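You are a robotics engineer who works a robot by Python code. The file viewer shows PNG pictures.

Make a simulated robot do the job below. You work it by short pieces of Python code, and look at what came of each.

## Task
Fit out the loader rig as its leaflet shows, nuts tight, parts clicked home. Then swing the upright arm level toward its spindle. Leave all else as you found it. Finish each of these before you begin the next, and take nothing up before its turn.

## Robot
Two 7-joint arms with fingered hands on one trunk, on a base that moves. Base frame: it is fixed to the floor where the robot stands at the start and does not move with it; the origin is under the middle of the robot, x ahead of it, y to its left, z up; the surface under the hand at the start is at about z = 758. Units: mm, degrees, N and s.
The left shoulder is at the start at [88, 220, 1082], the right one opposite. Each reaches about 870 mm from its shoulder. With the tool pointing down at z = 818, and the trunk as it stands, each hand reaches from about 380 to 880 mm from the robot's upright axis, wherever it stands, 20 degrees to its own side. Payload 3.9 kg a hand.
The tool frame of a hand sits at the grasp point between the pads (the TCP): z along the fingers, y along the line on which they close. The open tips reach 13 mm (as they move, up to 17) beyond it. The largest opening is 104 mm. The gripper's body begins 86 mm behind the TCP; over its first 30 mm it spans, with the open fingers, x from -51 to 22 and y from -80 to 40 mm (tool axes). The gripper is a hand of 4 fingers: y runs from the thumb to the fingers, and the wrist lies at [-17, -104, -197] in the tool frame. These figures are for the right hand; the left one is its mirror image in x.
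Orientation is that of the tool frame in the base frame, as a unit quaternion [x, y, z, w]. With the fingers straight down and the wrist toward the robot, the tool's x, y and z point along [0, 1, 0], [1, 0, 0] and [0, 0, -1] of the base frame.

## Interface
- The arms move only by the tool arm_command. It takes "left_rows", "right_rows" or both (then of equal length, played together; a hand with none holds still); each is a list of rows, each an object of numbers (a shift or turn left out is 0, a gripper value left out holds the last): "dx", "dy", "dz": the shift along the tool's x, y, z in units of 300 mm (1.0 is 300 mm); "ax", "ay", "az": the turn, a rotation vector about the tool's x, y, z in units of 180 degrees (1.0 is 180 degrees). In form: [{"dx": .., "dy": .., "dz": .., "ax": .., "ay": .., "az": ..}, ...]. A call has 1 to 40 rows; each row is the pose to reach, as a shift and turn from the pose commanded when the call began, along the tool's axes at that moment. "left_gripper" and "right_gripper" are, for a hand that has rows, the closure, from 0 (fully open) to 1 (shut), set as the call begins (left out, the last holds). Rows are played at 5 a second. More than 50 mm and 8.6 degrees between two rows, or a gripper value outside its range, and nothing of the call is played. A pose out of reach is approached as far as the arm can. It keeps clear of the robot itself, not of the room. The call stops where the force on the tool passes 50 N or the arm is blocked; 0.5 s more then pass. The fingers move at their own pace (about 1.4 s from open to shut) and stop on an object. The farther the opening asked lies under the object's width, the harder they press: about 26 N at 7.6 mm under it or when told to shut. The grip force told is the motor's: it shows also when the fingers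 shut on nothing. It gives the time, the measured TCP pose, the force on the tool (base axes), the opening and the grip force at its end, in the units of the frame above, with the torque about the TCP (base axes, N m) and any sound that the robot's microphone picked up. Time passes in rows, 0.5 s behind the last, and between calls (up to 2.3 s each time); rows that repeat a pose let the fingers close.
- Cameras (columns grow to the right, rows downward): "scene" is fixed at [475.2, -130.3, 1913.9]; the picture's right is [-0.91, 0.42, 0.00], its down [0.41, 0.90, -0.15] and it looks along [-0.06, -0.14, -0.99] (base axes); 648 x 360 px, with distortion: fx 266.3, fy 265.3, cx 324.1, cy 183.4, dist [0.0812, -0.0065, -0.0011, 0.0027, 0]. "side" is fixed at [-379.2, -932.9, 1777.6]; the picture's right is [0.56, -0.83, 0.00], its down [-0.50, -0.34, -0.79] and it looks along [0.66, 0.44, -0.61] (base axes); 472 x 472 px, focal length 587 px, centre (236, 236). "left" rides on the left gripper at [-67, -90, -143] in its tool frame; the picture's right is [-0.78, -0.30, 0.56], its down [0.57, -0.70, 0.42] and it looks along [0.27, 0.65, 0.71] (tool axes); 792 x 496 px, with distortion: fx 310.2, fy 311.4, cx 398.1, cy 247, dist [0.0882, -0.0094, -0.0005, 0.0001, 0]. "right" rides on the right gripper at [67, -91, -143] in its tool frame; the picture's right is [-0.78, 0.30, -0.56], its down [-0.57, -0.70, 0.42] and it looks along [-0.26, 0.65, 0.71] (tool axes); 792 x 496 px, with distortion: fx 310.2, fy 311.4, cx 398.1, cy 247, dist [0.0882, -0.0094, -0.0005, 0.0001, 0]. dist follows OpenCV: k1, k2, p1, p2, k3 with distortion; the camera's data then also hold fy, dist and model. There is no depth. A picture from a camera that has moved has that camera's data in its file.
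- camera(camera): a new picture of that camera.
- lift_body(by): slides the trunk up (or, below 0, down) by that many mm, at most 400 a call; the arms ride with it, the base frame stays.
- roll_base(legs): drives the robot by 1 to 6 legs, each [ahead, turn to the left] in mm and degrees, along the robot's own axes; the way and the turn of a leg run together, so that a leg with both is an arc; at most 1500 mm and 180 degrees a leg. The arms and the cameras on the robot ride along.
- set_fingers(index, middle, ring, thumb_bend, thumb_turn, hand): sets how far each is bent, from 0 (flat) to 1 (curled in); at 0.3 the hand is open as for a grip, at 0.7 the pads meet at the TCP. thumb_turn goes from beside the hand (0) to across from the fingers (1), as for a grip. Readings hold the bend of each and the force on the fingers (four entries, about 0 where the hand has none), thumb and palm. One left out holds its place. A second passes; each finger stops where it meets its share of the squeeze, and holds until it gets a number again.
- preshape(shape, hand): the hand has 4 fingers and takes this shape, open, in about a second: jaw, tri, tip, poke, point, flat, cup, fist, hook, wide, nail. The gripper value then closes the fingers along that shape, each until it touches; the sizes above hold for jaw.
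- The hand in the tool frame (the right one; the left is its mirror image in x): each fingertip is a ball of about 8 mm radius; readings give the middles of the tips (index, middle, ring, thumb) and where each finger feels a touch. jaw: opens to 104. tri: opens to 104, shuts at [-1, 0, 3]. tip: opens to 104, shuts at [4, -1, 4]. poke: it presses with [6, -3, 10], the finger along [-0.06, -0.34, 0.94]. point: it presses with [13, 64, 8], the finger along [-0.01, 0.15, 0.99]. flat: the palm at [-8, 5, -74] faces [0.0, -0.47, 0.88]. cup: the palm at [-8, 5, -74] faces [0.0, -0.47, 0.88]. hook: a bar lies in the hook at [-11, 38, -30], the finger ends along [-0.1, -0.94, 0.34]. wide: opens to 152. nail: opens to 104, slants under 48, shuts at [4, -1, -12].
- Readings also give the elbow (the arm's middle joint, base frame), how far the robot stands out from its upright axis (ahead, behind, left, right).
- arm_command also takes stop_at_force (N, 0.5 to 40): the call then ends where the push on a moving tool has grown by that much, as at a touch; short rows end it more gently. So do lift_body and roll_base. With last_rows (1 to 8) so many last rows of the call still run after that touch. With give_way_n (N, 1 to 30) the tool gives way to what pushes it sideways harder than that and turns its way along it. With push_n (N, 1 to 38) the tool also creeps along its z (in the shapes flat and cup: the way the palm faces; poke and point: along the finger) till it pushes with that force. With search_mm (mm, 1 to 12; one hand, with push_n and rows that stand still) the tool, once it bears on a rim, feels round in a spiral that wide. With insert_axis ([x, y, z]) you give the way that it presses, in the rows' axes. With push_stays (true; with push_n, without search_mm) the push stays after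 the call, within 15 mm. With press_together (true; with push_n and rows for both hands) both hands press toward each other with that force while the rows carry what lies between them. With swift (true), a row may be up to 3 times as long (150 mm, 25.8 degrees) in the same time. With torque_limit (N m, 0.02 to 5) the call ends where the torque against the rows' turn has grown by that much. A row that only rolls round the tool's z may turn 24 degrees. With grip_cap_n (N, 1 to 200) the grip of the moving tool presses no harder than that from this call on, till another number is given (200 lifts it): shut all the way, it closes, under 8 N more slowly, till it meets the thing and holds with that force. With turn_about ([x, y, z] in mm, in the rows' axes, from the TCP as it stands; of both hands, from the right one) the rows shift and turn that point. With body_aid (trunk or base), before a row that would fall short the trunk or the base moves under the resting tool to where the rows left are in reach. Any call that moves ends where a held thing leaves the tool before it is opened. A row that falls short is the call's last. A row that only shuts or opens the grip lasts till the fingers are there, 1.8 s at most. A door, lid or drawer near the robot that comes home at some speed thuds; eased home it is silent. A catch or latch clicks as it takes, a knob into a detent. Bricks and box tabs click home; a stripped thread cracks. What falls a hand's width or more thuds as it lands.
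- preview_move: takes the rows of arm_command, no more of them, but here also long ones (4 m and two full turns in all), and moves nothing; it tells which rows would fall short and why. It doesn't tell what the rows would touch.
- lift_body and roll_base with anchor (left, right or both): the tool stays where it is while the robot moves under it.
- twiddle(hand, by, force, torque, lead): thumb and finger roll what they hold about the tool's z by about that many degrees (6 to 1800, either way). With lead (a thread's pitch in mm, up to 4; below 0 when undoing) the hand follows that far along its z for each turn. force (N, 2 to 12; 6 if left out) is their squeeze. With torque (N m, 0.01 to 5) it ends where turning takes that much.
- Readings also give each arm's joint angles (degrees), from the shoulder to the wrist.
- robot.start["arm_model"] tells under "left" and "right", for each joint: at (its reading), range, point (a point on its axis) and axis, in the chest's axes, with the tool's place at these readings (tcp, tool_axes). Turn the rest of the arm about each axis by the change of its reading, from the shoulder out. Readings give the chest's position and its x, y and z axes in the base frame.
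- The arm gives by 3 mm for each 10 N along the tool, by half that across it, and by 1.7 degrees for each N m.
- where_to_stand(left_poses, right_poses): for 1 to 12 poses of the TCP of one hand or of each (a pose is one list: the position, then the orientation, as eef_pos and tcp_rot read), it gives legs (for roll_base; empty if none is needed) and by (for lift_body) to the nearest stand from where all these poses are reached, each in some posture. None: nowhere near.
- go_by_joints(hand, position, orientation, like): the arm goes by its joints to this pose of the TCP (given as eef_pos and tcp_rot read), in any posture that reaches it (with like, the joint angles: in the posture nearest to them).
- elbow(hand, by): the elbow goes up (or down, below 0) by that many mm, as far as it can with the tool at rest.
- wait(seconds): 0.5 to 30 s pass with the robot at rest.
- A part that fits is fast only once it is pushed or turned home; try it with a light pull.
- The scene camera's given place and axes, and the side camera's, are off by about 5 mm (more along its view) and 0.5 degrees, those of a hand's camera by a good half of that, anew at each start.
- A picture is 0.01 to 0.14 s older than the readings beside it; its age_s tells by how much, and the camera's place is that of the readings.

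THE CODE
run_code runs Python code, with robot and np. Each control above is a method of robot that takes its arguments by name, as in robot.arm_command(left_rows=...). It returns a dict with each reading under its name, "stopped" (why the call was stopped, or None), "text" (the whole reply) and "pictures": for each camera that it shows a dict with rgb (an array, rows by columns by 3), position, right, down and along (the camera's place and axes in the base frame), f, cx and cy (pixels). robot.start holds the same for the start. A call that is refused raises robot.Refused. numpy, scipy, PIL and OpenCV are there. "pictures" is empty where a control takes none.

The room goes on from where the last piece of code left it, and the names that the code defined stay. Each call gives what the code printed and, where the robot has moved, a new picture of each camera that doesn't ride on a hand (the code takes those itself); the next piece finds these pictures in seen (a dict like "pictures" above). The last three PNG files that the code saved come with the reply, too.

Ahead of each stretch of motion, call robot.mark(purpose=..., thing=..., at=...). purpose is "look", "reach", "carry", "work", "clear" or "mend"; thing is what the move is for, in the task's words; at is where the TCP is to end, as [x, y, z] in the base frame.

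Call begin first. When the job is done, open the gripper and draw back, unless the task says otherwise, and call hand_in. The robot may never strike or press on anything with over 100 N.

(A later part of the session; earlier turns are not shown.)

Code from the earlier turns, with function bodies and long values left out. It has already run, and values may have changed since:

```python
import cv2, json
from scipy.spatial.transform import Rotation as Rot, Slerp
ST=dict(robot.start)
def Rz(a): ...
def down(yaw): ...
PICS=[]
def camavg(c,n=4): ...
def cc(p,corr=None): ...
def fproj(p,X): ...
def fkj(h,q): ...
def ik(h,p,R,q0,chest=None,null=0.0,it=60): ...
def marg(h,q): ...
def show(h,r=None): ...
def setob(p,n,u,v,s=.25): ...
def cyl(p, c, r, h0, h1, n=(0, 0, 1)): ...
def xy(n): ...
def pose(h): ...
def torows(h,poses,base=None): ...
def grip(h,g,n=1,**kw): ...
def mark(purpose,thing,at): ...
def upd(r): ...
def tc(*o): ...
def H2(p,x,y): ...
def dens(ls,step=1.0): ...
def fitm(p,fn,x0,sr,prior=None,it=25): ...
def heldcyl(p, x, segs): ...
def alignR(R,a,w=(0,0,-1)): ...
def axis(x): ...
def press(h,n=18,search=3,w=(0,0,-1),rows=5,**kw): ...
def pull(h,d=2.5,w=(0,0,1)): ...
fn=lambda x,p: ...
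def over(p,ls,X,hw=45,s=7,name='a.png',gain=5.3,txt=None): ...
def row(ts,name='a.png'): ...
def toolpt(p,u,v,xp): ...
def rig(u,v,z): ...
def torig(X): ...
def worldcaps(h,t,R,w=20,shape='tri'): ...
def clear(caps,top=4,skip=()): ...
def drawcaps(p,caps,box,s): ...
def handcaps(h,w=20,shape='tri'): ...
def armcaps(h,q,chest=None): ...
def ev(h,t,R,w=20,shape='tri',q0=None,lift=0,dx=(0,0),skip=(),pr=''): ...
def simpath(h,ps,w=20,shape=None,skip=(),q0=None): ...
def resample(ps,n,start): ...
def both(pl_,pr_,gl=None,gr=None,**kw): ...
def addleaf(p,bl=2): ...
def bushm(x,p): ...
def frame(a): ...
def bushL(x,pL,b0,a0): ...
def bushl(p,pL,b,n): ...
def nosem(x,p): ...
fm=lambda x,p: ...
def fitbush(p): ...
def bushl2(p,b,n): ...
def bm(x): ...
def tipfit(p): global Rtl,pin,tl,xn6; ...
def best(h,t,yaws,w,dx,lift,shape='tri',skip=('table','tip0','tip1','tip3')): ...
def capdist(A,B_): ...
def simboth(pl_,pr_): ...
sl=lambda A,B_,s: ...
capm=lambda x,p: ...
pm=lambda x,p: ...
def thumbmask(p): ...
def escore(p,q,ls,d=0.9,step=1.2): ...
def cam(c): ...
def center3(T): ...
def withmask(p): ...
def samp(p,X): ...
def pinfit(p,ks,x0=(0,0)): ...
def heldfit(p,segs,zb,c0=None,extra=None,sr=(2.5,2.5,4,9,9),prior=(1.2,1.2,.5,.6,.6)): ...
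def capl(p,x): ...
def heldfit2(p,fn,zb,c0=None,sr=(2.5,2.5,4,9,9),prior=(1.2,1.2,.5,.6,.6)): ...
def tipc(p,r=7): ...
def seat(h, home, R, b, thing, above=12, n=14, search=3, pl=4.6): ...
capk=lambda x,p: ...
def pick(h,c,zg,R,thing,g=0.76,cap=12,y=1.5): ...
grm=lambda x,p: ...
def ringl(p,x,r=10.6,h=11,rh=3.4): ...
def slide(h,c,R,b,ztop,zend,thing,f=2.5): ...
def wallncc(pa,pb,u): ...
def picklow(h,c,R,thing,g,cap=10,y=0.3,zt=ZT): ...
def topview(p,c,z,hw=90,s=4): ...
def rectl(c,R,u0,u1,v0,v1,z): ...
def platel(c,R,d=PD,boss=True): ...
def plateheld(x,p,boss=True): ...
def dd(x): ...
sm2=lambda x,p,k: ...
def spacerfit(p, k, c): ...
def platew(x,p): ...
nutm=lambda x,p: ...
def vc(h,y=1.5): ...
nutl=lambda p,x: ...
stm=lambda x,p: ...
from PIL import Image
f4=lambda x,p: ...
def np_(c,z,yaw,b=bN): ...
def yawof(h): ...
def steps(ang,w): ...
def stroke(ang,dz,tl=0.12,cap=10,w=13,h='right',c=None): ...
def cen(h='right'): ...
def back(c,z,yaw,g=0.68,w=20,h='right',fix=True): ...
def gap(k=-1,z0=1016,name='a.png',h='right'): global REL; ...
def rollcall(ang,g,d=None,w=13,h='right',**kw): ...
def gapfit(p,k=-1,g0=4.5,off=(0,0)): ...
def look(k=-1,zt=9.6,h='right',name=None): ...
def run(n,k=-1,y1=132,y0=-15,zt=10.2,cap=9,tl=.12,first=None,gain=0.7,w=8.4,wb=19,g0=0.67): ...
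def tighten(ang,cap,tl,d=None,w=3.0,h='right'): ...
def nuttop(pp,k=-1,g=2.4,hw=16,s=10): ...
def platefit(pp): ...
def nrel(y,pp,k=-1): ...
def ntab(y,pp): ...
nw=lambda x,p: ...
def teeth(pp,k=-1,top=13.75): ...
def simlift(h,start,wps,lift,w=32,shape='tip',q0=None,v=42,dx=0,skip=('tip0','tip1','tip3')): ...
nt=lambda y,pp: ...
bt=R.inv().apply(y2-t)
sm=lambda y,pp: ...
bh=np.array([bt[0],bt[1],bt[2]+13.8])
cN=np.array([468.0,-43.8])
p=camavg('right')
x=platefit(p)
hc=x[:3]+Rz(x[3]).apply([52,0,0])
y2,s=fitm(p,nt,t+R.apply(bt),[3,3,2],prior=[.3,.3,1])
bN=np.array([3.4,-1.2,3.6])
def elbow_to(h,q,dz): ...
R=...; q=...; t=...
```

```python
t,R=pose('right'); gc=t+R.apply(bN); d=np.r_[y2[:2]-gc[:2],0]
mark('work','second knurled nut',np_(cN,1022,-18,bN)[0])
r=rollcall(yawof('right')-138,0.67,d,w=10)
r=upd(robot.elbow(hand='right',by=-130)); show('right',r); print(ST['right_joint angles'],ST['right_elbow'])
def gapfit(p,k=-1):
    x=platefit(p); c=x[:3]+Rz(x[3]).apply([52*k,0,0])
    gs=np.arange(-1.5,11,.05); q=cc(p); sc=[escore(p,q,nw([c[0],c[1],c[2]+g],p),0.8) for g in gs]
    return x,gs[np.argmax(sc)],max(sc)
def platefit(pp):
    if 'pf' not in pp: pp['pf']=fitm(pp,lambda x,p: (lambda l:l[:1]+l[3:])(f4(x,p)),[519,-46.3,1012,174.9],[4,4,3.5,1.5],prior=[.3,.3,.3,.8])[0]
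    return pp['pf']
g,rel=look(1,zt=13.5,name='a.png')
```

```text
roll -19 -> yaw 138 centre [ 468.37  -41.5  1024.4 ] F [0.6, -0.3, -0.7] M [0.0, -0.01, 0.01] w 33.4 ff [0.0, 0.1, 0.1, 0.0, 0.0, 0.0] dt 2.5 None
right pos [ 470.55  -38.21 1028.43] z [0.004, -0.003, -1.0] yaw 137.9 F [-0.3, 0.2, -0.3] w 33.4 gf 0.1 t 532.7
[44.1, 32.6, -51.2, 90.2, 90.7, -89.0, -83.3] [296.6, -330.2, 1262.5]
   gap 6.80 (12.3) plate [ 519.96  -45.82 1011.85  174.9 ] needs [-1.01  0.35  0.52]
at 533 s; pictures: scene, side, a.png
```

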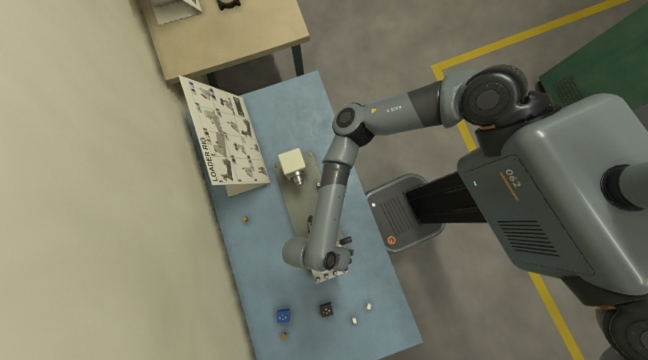

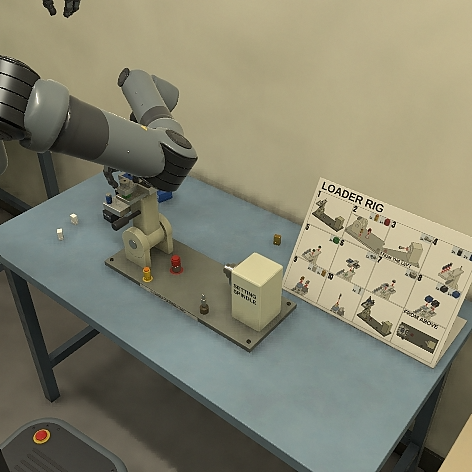

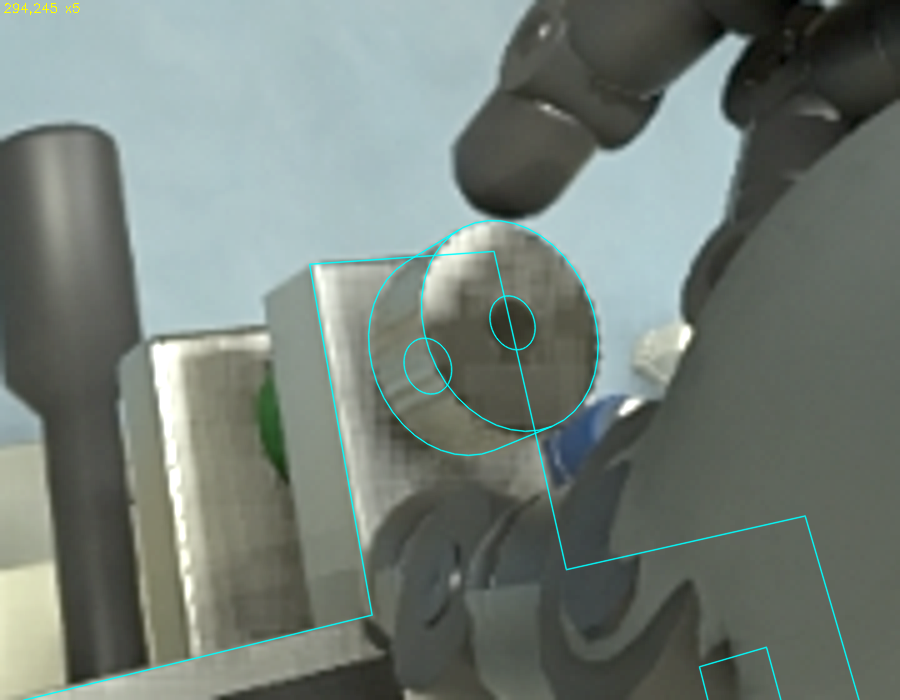

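```python
r=rollcall(158,1.0,rel*np.array([.8,.8,0]),w=12,grip_cap_n=10,push_n=3,torque_limit=.15); print(ST['right_joint angles'])
g,rel=look(1,zt=11.5,name='a.png')
```

```text
roll 158 -> yaw -20 centre [ 467.03  -40.07 1021.71] F [-1.7, 0.2, 4.2] M [0.01, 0.02, 0.0] w 19.1 ff [8.5, 0.0, 0.0, 0.0, 10.9, 0.0] dt 4.9 None
[3.6, 8.6, -47.1, 108.0, -26.2, -89.1, 66.2]
   gap 6.90 (10.5) plate [ 516.6   -43.54 1011.55  174.54] needs [-2.19  1.48  1.34]
at 538 s; pictures: scene, side, a.png
```

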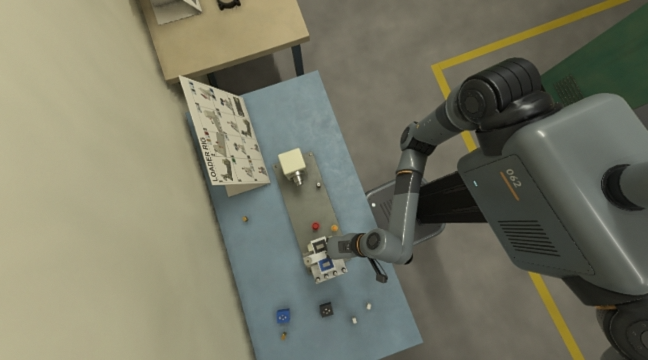

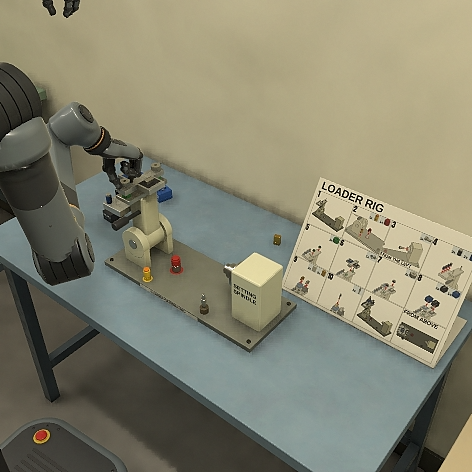

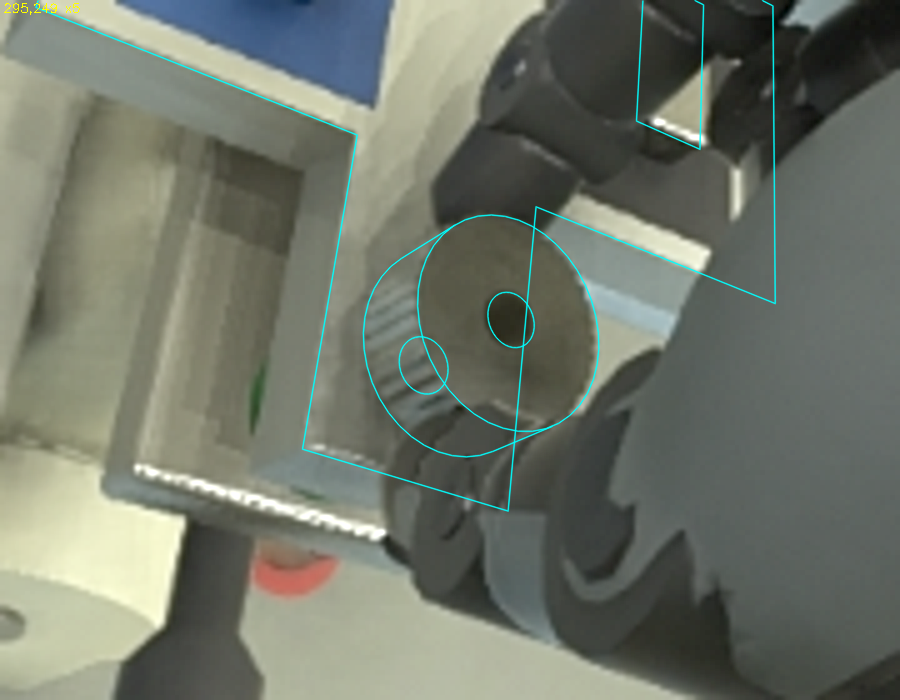

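```python
def run(n,k=1,y1=138,y0=-20,zt=10.2,cap=10,tl=.12,first=None,gain=0.7,w=12.5,wb=21,g0=0.68,**kw):
    for i in range(n):
        r=rollcall(yawof('right')-y1,g0,first if i==0 else None,w=wb)
        if r['stopped']: return r
        g,rel=look(k,zt); d=None if (np.hypot(*rel[:2])<1.2 and abs(rel[2])<1.0) else rel*gain
        r=rollcall(y1-y0,1.0,d,w=w,grip_cap_n=cap,torque_limit=tl,**kw)
        g,rel=look(k,zt,name='a.png'); print('   q',np.round(ST['right_joint angles']),ST['right_elbow'])
        if r['stopped'] or np.hypot(*ST['right_force'][:2])>5 or np.hypot(*rel[:2])>4.5: return r
    return r
r=run(3,zt=11.5,first=np.array([-1.0,0.7,2.2]))
```

```text
roll -158 -> yaw 138 centre [ 467.26  -41.07 1024.47] F [-0.1, -0.2, -0.1] M [0.01, 0.02, 0.0] w 33.2 ff [0.1, 0.0, 0.0, 0.0, 0.0, 0.0] dt 3.9 None
   gap 6.55 (12.4) plate [ 520.16  -45.86 1011.81  174.87] needs [ 1.11 -0.14 -1.16]
roll 158 -> yaw -20 centre [ 466.65  -41.28 1023.37] F [-2.6, -0.6, -0.1] M [-0.01, 0.0, 0.08] w 20.7 ff [7.2, 0.0, 0.0, 0.0, 9.9, 0.0] dt 3.5 None
   gap 6.00 (9.3) plate [ 518.17  -45.14 1011.69  174.75] needs [-0.26  0.9  -0.18]
   q [  7.  12. -50. 108. -23. -92.  70.] [124.8, -260.3, 1137.4]
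roll -159 -> yaw 139 centre [ 466.35  -39.76 1021.9 ] F [0.5, 0.1, 0.7] M [-0.04, -0.02, 0.01] w 34.2 ff [0.1, 0.1, 0.0, 0.0, 0.0, 0.0] dt 3.3 None
   gap 5.95 (11.4) plate [ 518.41  -45.41 1012.14  175.  ] needs [ 0.26 -1.11  1.74]
roll 159 -> yaw -20 centre [ 467.14  -41.13 1023.11] F [-1.8, 3.0, 0.2] M [0.0, 0.04, 0.04] w 20.1 ff [7.1, 0.1, 0.0, 0.0, 9.2, 0.1] dt 3.4 None
   gap 5.65 (9.1) plate [ 518.64  -44.98 1010.59  174.52] needs [-0.26  1.12 -1.03]
   q [  8.  14. -51. 109. -21. -92.  72.] [130.6, -269.9, 1139.9]
roll -158 -> yaw 138 centre [ 467.54  -41.82 1023.88] F [-0.3, 0.2, -0.3] M [0.0, 0.04, -0.05] w 33.9 ff [0.0, 0.0, 0.0, 0.0, 0.1, 0.0] dt 3.3 None
   gap 6.00 (12.0) plate [ 519.23  -46.54 1011.42  174.93] needs [-0.11 -0.13 -0.96]
roll 158 -> yaw -20 centre [ 467.44  -39.87 1024.12] F [-1.1, 2.6, -0.2] M [0.01, 0.02, 0.04] w 19.0 ff [8.4, 0.0, 0.1, 0.0, 10.0, 0.0] dt 4.3 None
   gap 5.50 (8.3) plate [ 519.05  -44.08 1010.79  174.55] needs [-0.16  0.73 -1.84]
   q [ 10.  16. -52. 110. -19. -93.  74.] [143.6, -276.6, 1143.5]
at 559 s; pictures: scene, side, a.png
```

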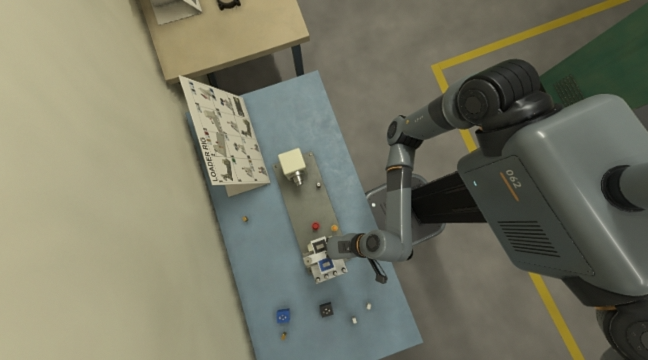

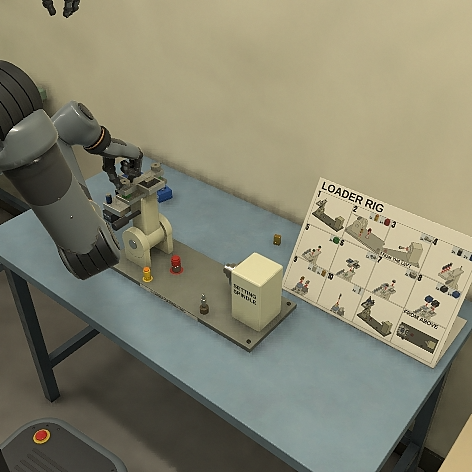

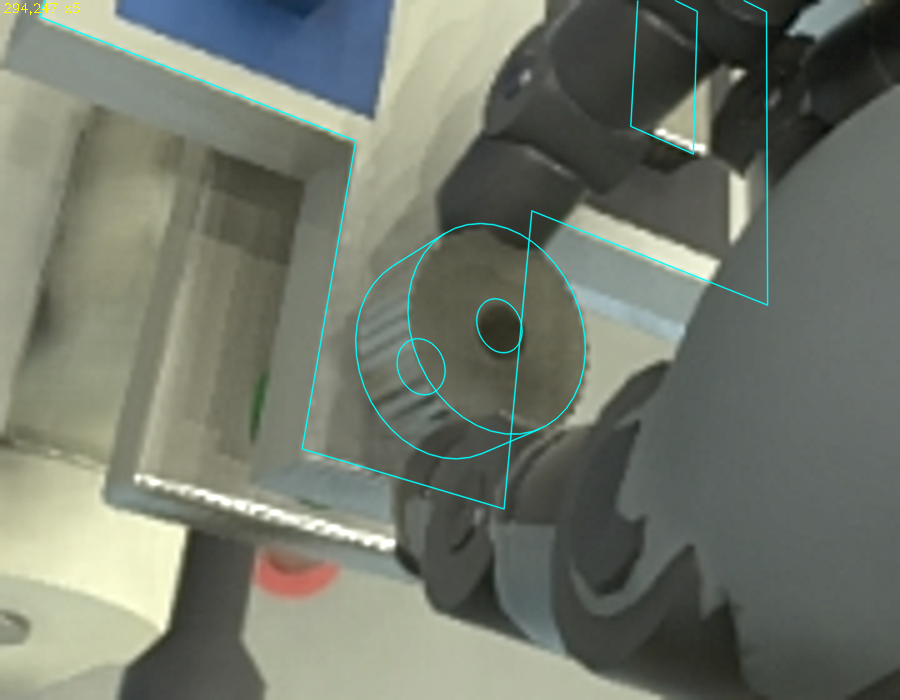

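```python
r=run(5,zt=11.0,y1=147,y0=-25,w=13,wb=22)
```

```text
roll -168 -> yaw 148 centre [ 468.1   -41.   1023.59] F [0.0, 0.4, 1.0] M [-0.01, 0.02, 0.0] w 33.3 ff [0.0, 0.0, 0.0, 0.1, 0.1, 0.0] dt 3.3 None
   gap 5.05 (11.3) plate [ 519.69  -45.27 1011.75  175.07] needs [-0.21  0.2  -0.84]
roll 172 -> yaw -25 centre [ 466.78  -42.14 1023.12] F [-2.4, 0.8, -0.3] M [0.0, 0.02, 0.04] w 20.2 ff [6.8, 0.0, 0.0, 0.0, 9.8, 0.0] dt 4.4 None
   gap 5.20 (10.0) plate [ 517.31  -44.97 1011.48  174.51] needs [-1.24  2.14 -0.64]
   q [ 11.  15. -53. 108. -19. -96.  79.] [146.4, -272.4, 1143.7]
roll -172 -> yaw 147 centre [ 466.37  -40.64 1023.41] F [0.2, -0.2, -0.3] M [-0.01, -0.03, -0.01] w 32.9 ff [0.0, 0.1, 0.0, 0.1, 0.0, 0.1] dt 3.3 None
   gap 3.55 (11.1) plate [ 518.7   -45.35 1012.57  175.06] needs [ 0.52 -0.24  0.16]
roll 172 -> yaw -25 centre [ 466.74  -42.43 1024.43] F [-2.4, 1.2, -1.4] M [-0.01, 0.04, 0.01] w 19.4 ff [7.2, 0.0, 0.1, 0.0, 9.8, 0.0] dt 4.1 None
   gap 4.65 (9.1) plate [ 518.4   -45.86 1011.46  174.52] needs [-0.11  1.54 -1.97]
   q [ 12.  16. -54. 109. -18. -96.  80.] [150.9, -280.9, 1146.2]
roll -172 -> yaw 147 centre [ 467.4   -41.4  1024.87] F [-0.3, -0.3, -0.7] M [-0.04, -0.03, 0.0] w 31.5 ff [0.0, 0.0, 0.1, 0.1, 0.0, 0.0] dt 3.3 None
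   gap 3.75 (11.2) plate [ 519.69  -45.84 1012.96  175.05] needs [ 0.49  0.05 -0.91]
roll 172 -> yaw -25 centre [ 467.79  -39.95 1024.51] F [0.2, 5.7, 0.2] M [0.02, -0.01, 0.0] w 19.6 ff [9.4, 0.0, 0.0, 0.0, 9.8, 0.0] dt 4.3 None
   gap 4.10 (9.3) plate [ 517.9   -45.22 1011.33  174.71] needs [-1.67 -0.48 -2.17]
   q [ 14.  18. -55. 109. -16. -97.  82.] [160.3, -283.1, 1151.9]
at 582 s; pictures: scene, side, a.png
```

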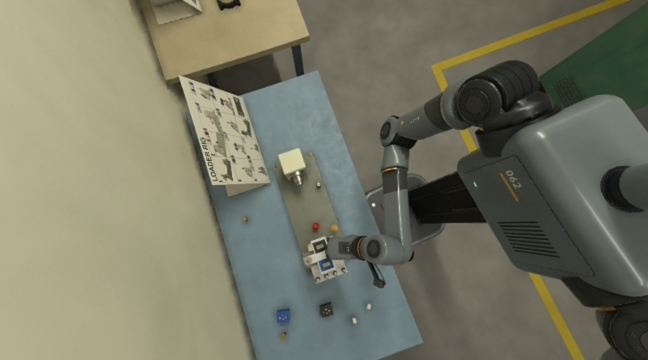

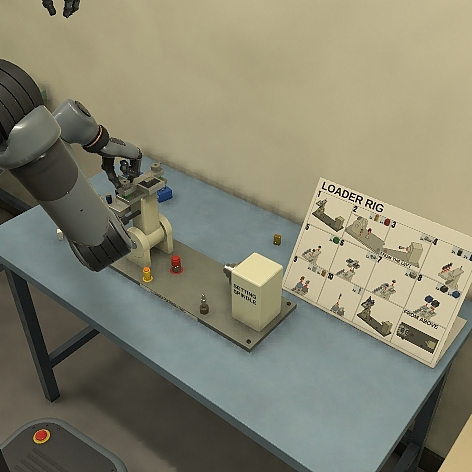

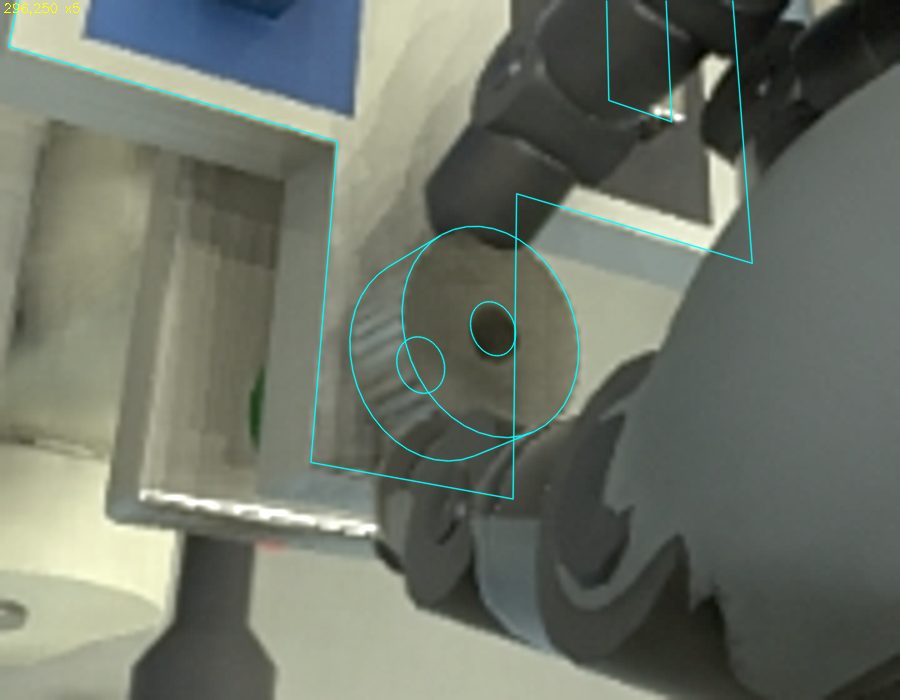

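```python
bN=np.array([3.8,-1.2,3.6])
r=run(3,zt=10.0,y1=147,y0=-25,w=12.5,wb=22,tl=0.11,cap=11,first=np.array([-.5,0,-1.0]))
```

```text
roll -173 -> yaw 147 centre [ 467.73  -42.01 1022.38] F [0.4, -0.1, 0.1] M [0.03, -0.04, -0.01] w 33.4 ff [0.0, 0.0, 0.1, 0.1, 0.1, 0.1] dt 3.9 None
   gap 2.95 (11.1) plate [ 519.81  -46.36 1012.5   174.93] needs [0.28 0.25 0.13]
roll 172 -> yaw -25 centre [ 469.39  -41.1  1023.06] F [-1.2, 1.7, 0.1] M [0.02, 0.04, 0.03] w 19.1 ff [9.3, 0.0, 0.1, 0.0, 11.4, 0.0] dt 4.1 None
   gap 3.75 (9.6) plate [ 520.04  -44.71 1011.75  174.62] needs [-1.12  1.27 -1.3 ]
   q [ 15.  20. -57. 110. -14. -97.  84.] [168.4, -291.6, 1154.8]
roll -171 -> yaw 147 centre [ 467.36  -40.67 1021.92] F [-0.8, 0.1, -0.1] M [0.02, 0.0, 0.01] w 33.0 ff [0.1, 0.0, 0.1, 0.0, 0.0, 0.0] dt 3.3 None
   gap 3.20 (12.7) plate [ 519.53  -46.35 1010.99  174.84] needs [ 0.38 -1.   -0.92]
roll 172 -> yaw -25 centre [ 467.71  -40.63 1021.74] F [-0.8, 3.4, -0.2] M [0.01, 0.0, 0.02] w 18.9 ff [9.2, 0.0, 0.1, 0.1, 10.5, 0.0] dt 4.2 None
   gap 3.25 (8.7) plate [ 518.92  -44.59 1010.26  174.53] needs [-0.55  1.   -1.47]
   q [ 16.  21. -58. 110. -13. -98.  86.] [171.1, -300.3, 1157.9]
roll -172 -> yaw 147 centre [ 467.97  -40.32 1022.17] F [0.2, 0.1, 0.7] M [0.0, 0.02, -0.01] w 34.2 ff [0.0, 0.0, 0.0, 0.0, 0.0, 0.0] dt 3.4 None
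   gap 2.25 (11.8) plate [ 519.92  -46.   1011.63  174.9 ] needs [ 0.15 -1.06 -0.54]
roll 161 -> yaw -14 centre [ 468.7   -44.27 1022.15] F [-0.7, -2.0, 0.4] M [-0.01, 0.03, 0.12] w 19.3 ff [8.6, 0.1, 0.1, 0.0, 12.1, 0.0] dt 4.2 stopped in row 15 (right hand): the torque grew by the amount asked; the commanded pose is now the measured one
   gap 2.75 (10.5) plate [ 517.89  -43.14 1012.7   174.62] needs [-2.58  6.01  0.55]
   q [ 18.  29. -60. 114.  -8. -90.  81.] [181.5, -331.1, 1174.4]
at 605 s; pictures: scene, side, a.png
```

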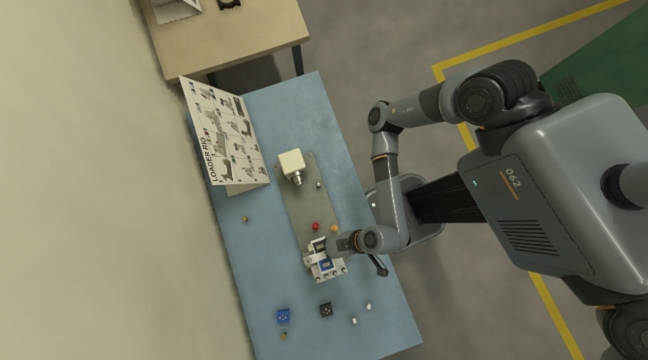

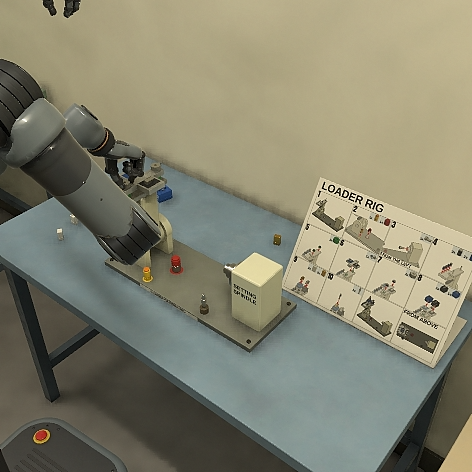

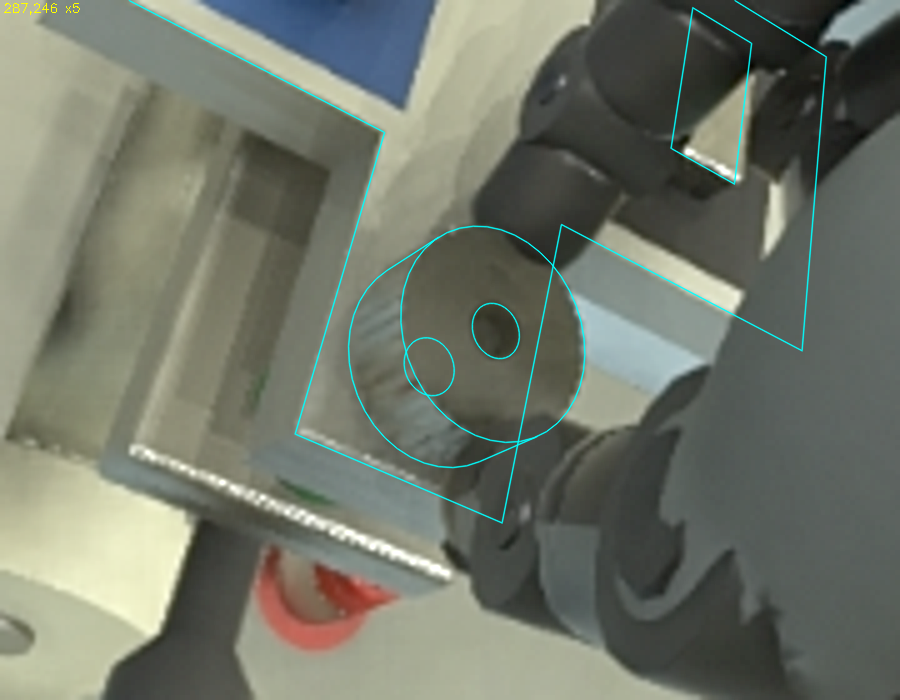

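```python
bN=np.array([3.5,-1.2,3.6])
r=rollcall(yawof('right')-105,0.68,np.array([-1.8,4.3,0]),w=22)
g,rel=look(1,zt=9.3,name='b.png'); pb=PICS[-1]
r=tighten(9,26,0.35,d=rel,w=3); print(ST['right_fingertips'],ST['right_touch'])
g,rel=look(1,zt=9.3,name='a.png')
```

```text
roll -119 -> yaw 105 centre [ 466.32  -38.56 1021.23] F [0.3, -0.6, -0.3] M [0.0, -0.02, -0.03] w 35.4 ff [0.0, 0.0, 0.0, 0.0, 0.1, 0.0] dt 3.2 None
   gap 2.75 (11.7) plate [ 520.2   -46.15 1010.32  174.75] needs [ 2.1  -2.83 -1.61]
turned 9.1 F [-2.0, 0.3, 0.9] M [0.03, 0.0, -0.03] w 19.4 ff [23.7, 0.0, 0.0, 0.0, 22.3, 0.0] None
  > left_mean force: [-0.03, 0.1, 0.39]
  > right_mean force: [-2.18, 0.88, 0.09]
[[8.5, 15.2, 3.1], [-11.0, -3.0, -54.2], [-29.8, -6.6, -62.4], [-2.6, -17.2, 2.0]] [[7.7, 10.5, 2.6], None, None, [-0.9, -12.0, 1.8]]
   gap 2.35 (10.1) plate [ 518.97  -45.87 1012.08  174.66] needs [ 0.83 -0.06  0.35]
at 610 s; pictures: scene, side, b.png, a.png
```

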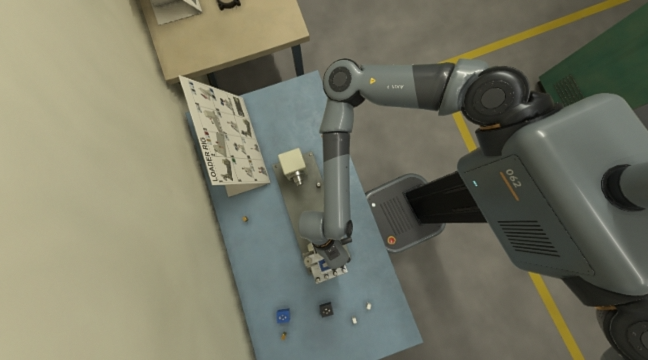

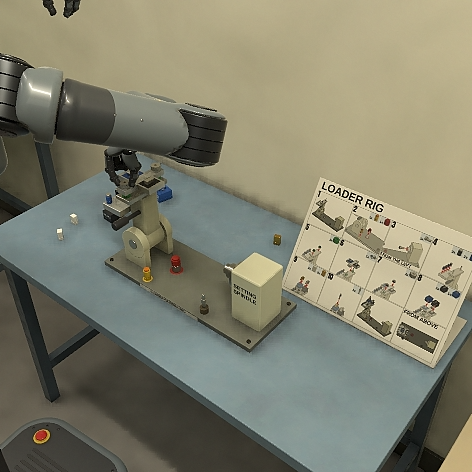

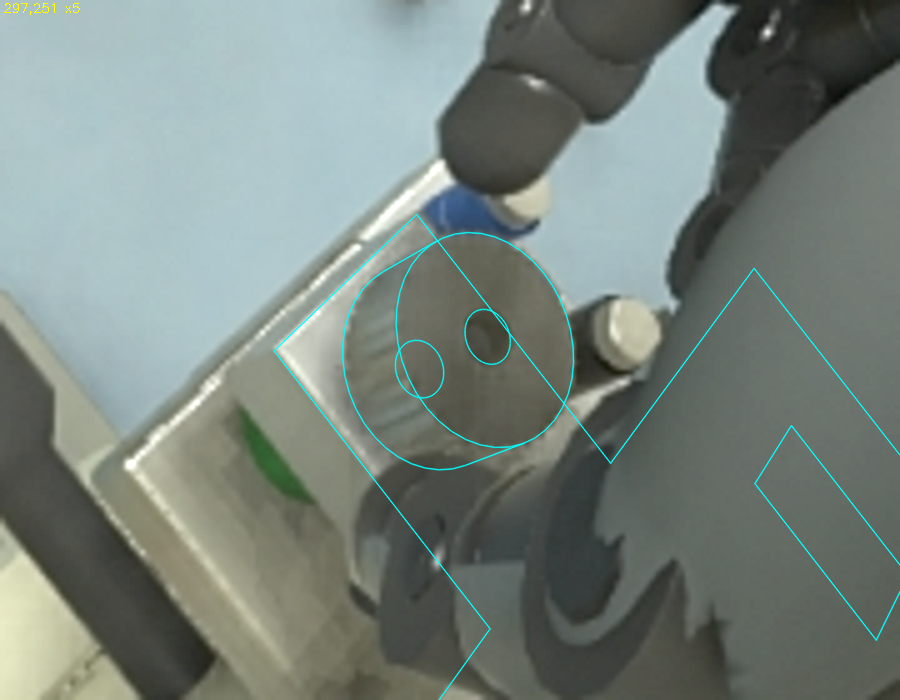

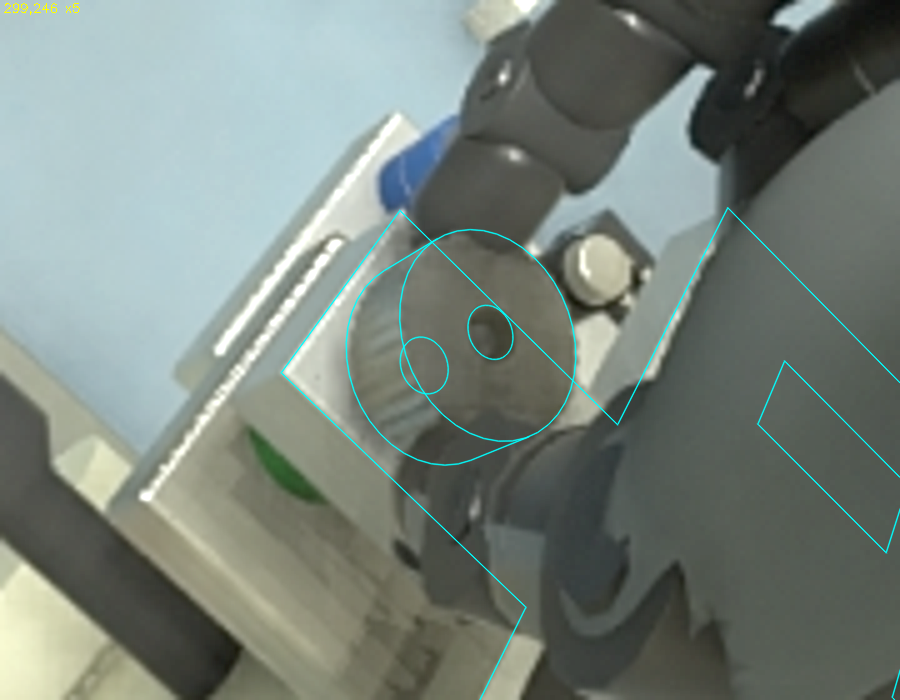

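```python
def turnstep(ang,tl,w=3.0,h='right'):
    y0=yawof(h); n=int(np.ceil(ang/w)); rows=[dict(az=float(ang*(i+1)/n/180)) for i in range(n)]
    r=upd(robot.arm_command(**{h+'_rows':rows},turn_about=bN.tolist(),torque_limit=tl))
    print('turned %.1f'%(y0-yawof(h)),'F',ST[h+'_force'],'M',ST[h+'_moment'],'w',ST[h+'_gripper_width'],'ff',ST[h+'_finger forces'],ST[h+'_fingertips'][0],ST[h+'_fingertips'][3],r['stopped'])
    for l in r['text'].split('\n'):
        if 'heard' in l or 'short' in l: print('  >',l)
    return r
r=turnstep(15,0.3)
g,rel=look(1,zt=9.3,name='a.png')
```

```text
turned 14.6 F [-3.0, 1.4, 0.2] M [0.05, 0.05, 0.17] w 19.0 ff [27.5, 0.0, 0.0, 0.1, 24.8, 0.0] [8.5, 15.2, 3.1] [-3.8, -17.3, 2.2] None
   gap 2.40 (10.9) plate [ 518.68  -46.81 1012.    174.4 ] needs [ 1.23 -0.25  0.35]
at 612 s; pictures: scene, side, a.png
```

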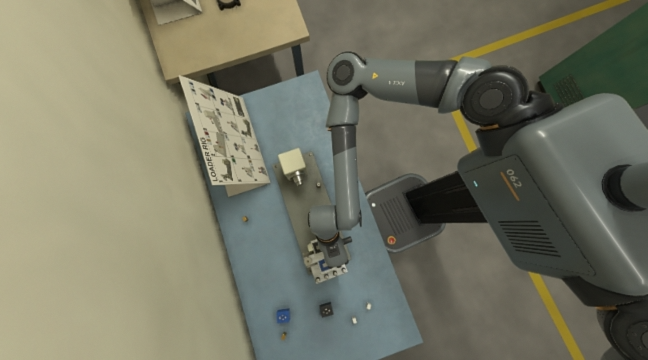

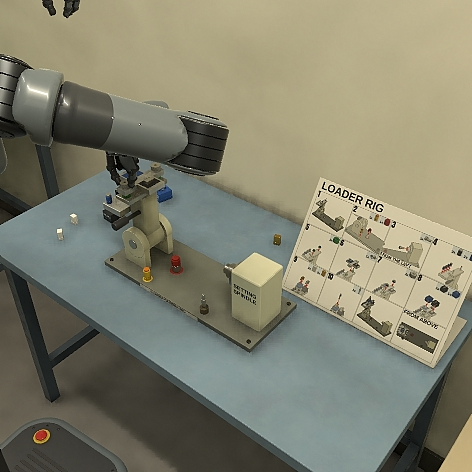

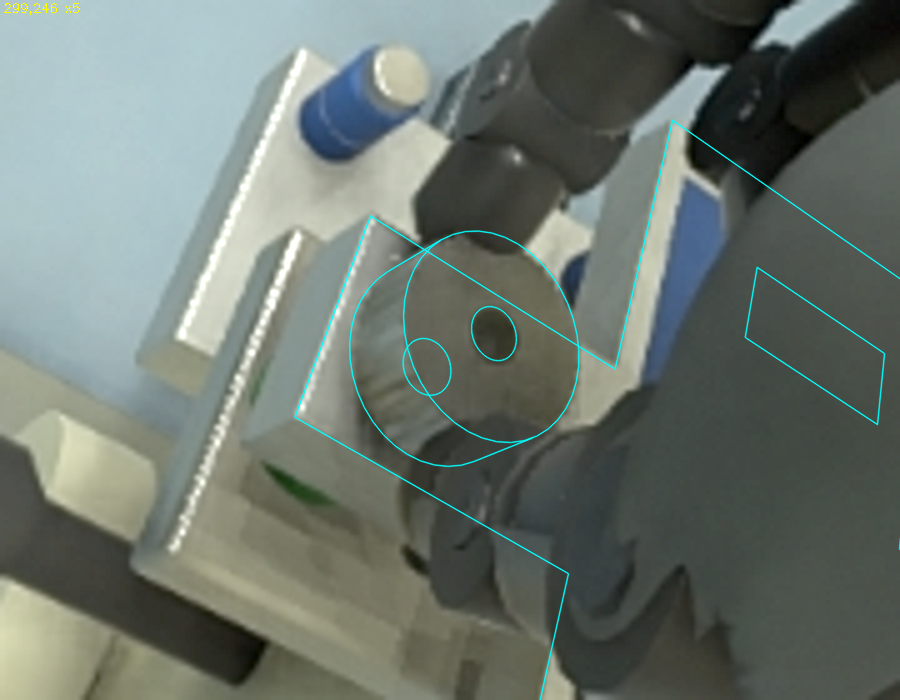

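```python
r=turnstep(15,0.23)
g,rel=look(1,zt=9.3,name='a.png')
```

```text
turned 14.8 F [-7.0, 1.9, -0.1] M [0.0, 0.01, 0.23] w 18.9 ff [27.0, 0.1, 0.1, 0.0, 22.8, 0.1] [8.5, 15.2, 3.1] [-0.1, -17.5, 2.1] None
   gap 2.80 (8.4) plate [ 518.37  -45.25 1012.88  174.51] needs [ 2.03 -1.02  0.9 ]
at 613 s; pictures: scene, side, a.png
```

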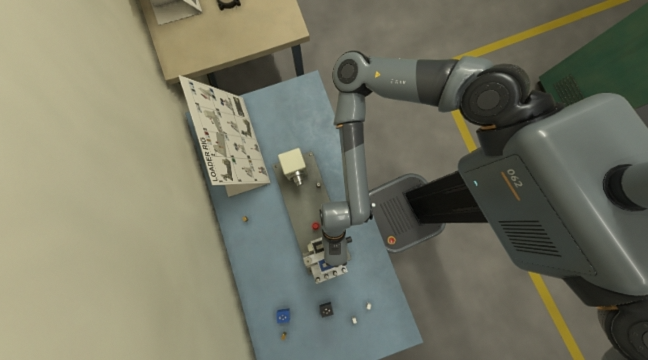

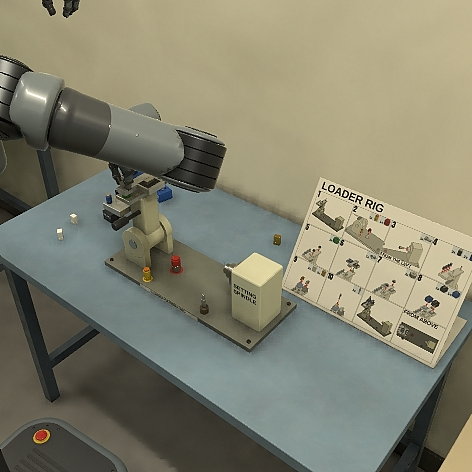

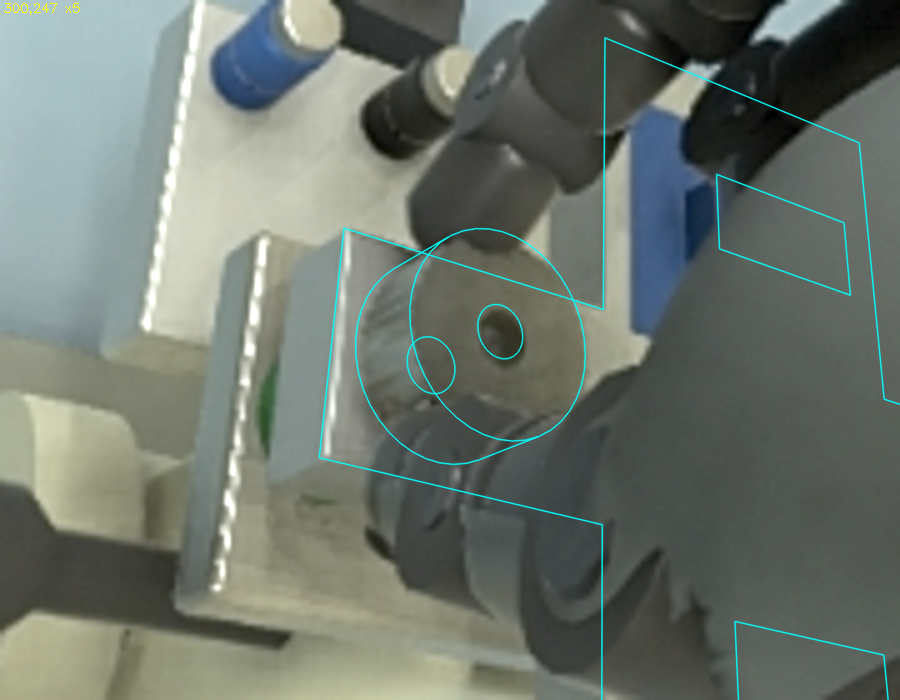

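```python
t,R=pose('right'); D=dict(zip(('dx','dy','dz'),map(float,R.inv().apply([2.6,-1.1,0.3])/300)))
rows=[dict(D,az=1/180)]+[dict(D,az=a/180) for a in(3.5,6,8.5,11,13.5)]
y0=yawof('right'); h='right'
r=upd(robot.arm_command(right_rows=rows,right_gripper=1.0,grip_cap_n=200,turn_about=bN.tolist(),torque_limit=0.2))
print('turned %.1f'%(y0-yawof(h)),'F',ST[h+'_force'],'M',ST[h+'_moment'],'w',ST[h+'_gripper_width'],'ff',ST[h+'_finger forces'],ST[h+'_fingertips'][0],ST[h+'_fingertips'][3],r['stopped'],[l for l in r['text'].split('\n') if 'heard' in l])
g,rel=look(1,zt=9.3,name='a.png')
```

```text
turned 13.6 F [-6.4, 3.6, 0.1] M [0.04, -0.01, 0.13] w 19.0 ff [26.5, 0.1, 0.1, 0.0, 25.9, 0.0] [8.5, 15.2, 3.1] [0.7, -18.3, 2.1] None []
   gap 2.35 (9.4) plate [ 516.47  -47.57 1012.94  174.31] needs [-1.44 -0.03  0.4 ]
at 615 s; pictures: scene, side, a.png
```

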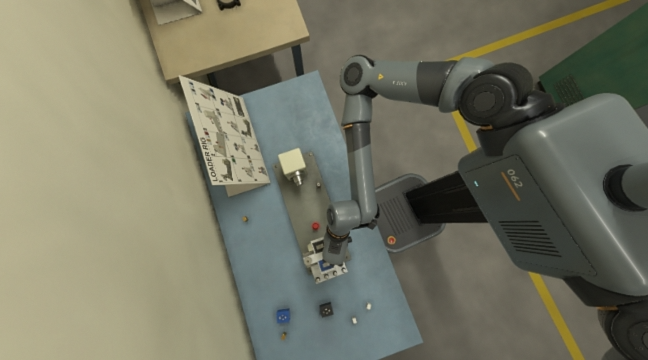

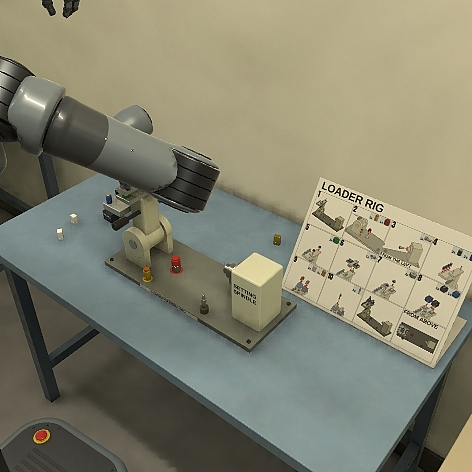

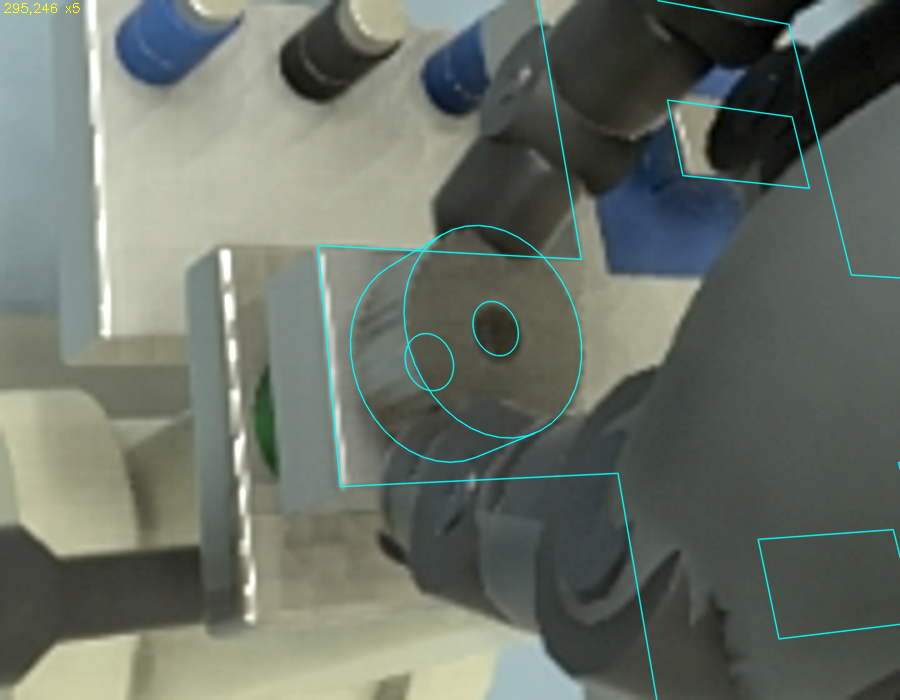

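```python
def teeth2(pp,k=1,top=14.1):
    x=platefit(pp); c=x[:3]+Rz(x[3]).apply([52*k,0,0])
    xn,sc=fitm(pp,lambda y,p:nw([y[0],y[1],c[2]+top-11.8],p),c[:2],[1.5,1.5],prior=[.2,.2])
    q=cc(pp); th=np.arange(0,360,.5); im=pp['rgb'].astype(np.float32).mean(2); out=[]
    for r_,z_ in [(12.1,top-z) for z in(10.5,9,7.5,6,4.5,3,1.5)]+[(11.5,top),(11.9,top),(12.3,top)]:
        X=np.c_[xn[0]+r_*np.cos(np.radians(th)),xn[1]+r_*np.sin(np.radians(th)),np.full(len(th),c[2]+z_)]
        uv=fproj(q,X).astype(np.float32); out.append(cv2.remap(im,uv[None,:,0],uv[None,:,1],cv2.INTER_CUBIC)[0])
    o=np.array(out); o=o/(cv2.GaussianBlur(o,(0,1),10)+3)-1
    return o,xn-c[:2]
rowsI=[]; idx=[q['i'] for q in PICS[-5:]]
for i in idx:
    o,off=teeth2(PICS[i]); t,R=PICS[i]['tcp']; yw=np.degrees(np.arctan2(*R.apply([0,1,0])[1::-1]))
    b=np.clip(128+o*800,0,255).astype(np.uint8); b=cv2.resize(b,(1440,120),interpolation=cv2.INTER_LINEAR); b=cv2.cvtColor(b,cv2.COLOR_GRAY2RGB); cv2.putText(b,'%d yaw %.1f'%(i,yw),(2,14),0,.5,(255,255,0),1); rowsI+=[b,np.zeros((3,1440,3),np.uint8)]
    th=np.arange(0,360,.5); s=o[1:6].mean(0); res=[]
    for a0 in range(190,270,15):
        w=np.exp(-((th-a0)/12)**2); z=(s*w*np.exp(1j*np.radians(th)*36)).sum()/w.sum(); res.append('%d:%.1f(%.0f)'%(a0,np.angle(z)/2/np.pi*10%10,abs(z)*1000))
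    print(i,'yaw %.1f'%yw,off,res)
Image.fromarray(np.vstack(rowsI)).save('b.png')
```

```text
156 yaw 105.3 [0.14 0.26] ['190:2.2(4)', '205:3.9(9)', '220:5.0(21)', '235:5.7(6)', '250:0.9(28)', '265:1.4(37)']
157 yaw 96.1 [ 0.18 -0.17] ['190:4.7(7)', '205:5.2(18)', '220:5.6(21)', '235:1.1(18)', '250:1.4(51)', '265:1.4(21)']
158 yaw 81.5 [ 0.17 -0.16] ['190:7.4(7)', '205:9.5(14)', '220:9.7(44)', '235:9.6(14)', '250:5.4(45)', '265:6.6(25)']
159 yaw 66.7 [ 0.63 -0.55] ['190:7.7(12)', '205:7.9(18)', '220:2.7(26)', '235:2.4(3)', '250:9.9(5)', '265:8.6(10)']
160 yaw 53.1 [ 0.12 -0.6 ] ['190:1.5(19)', '205:1.3(25)', '220:9.5(9)', '235:1.7(3)', '250:9.7(3)', '265:2.0(6)']
at 615 s; pictures: b.png
```

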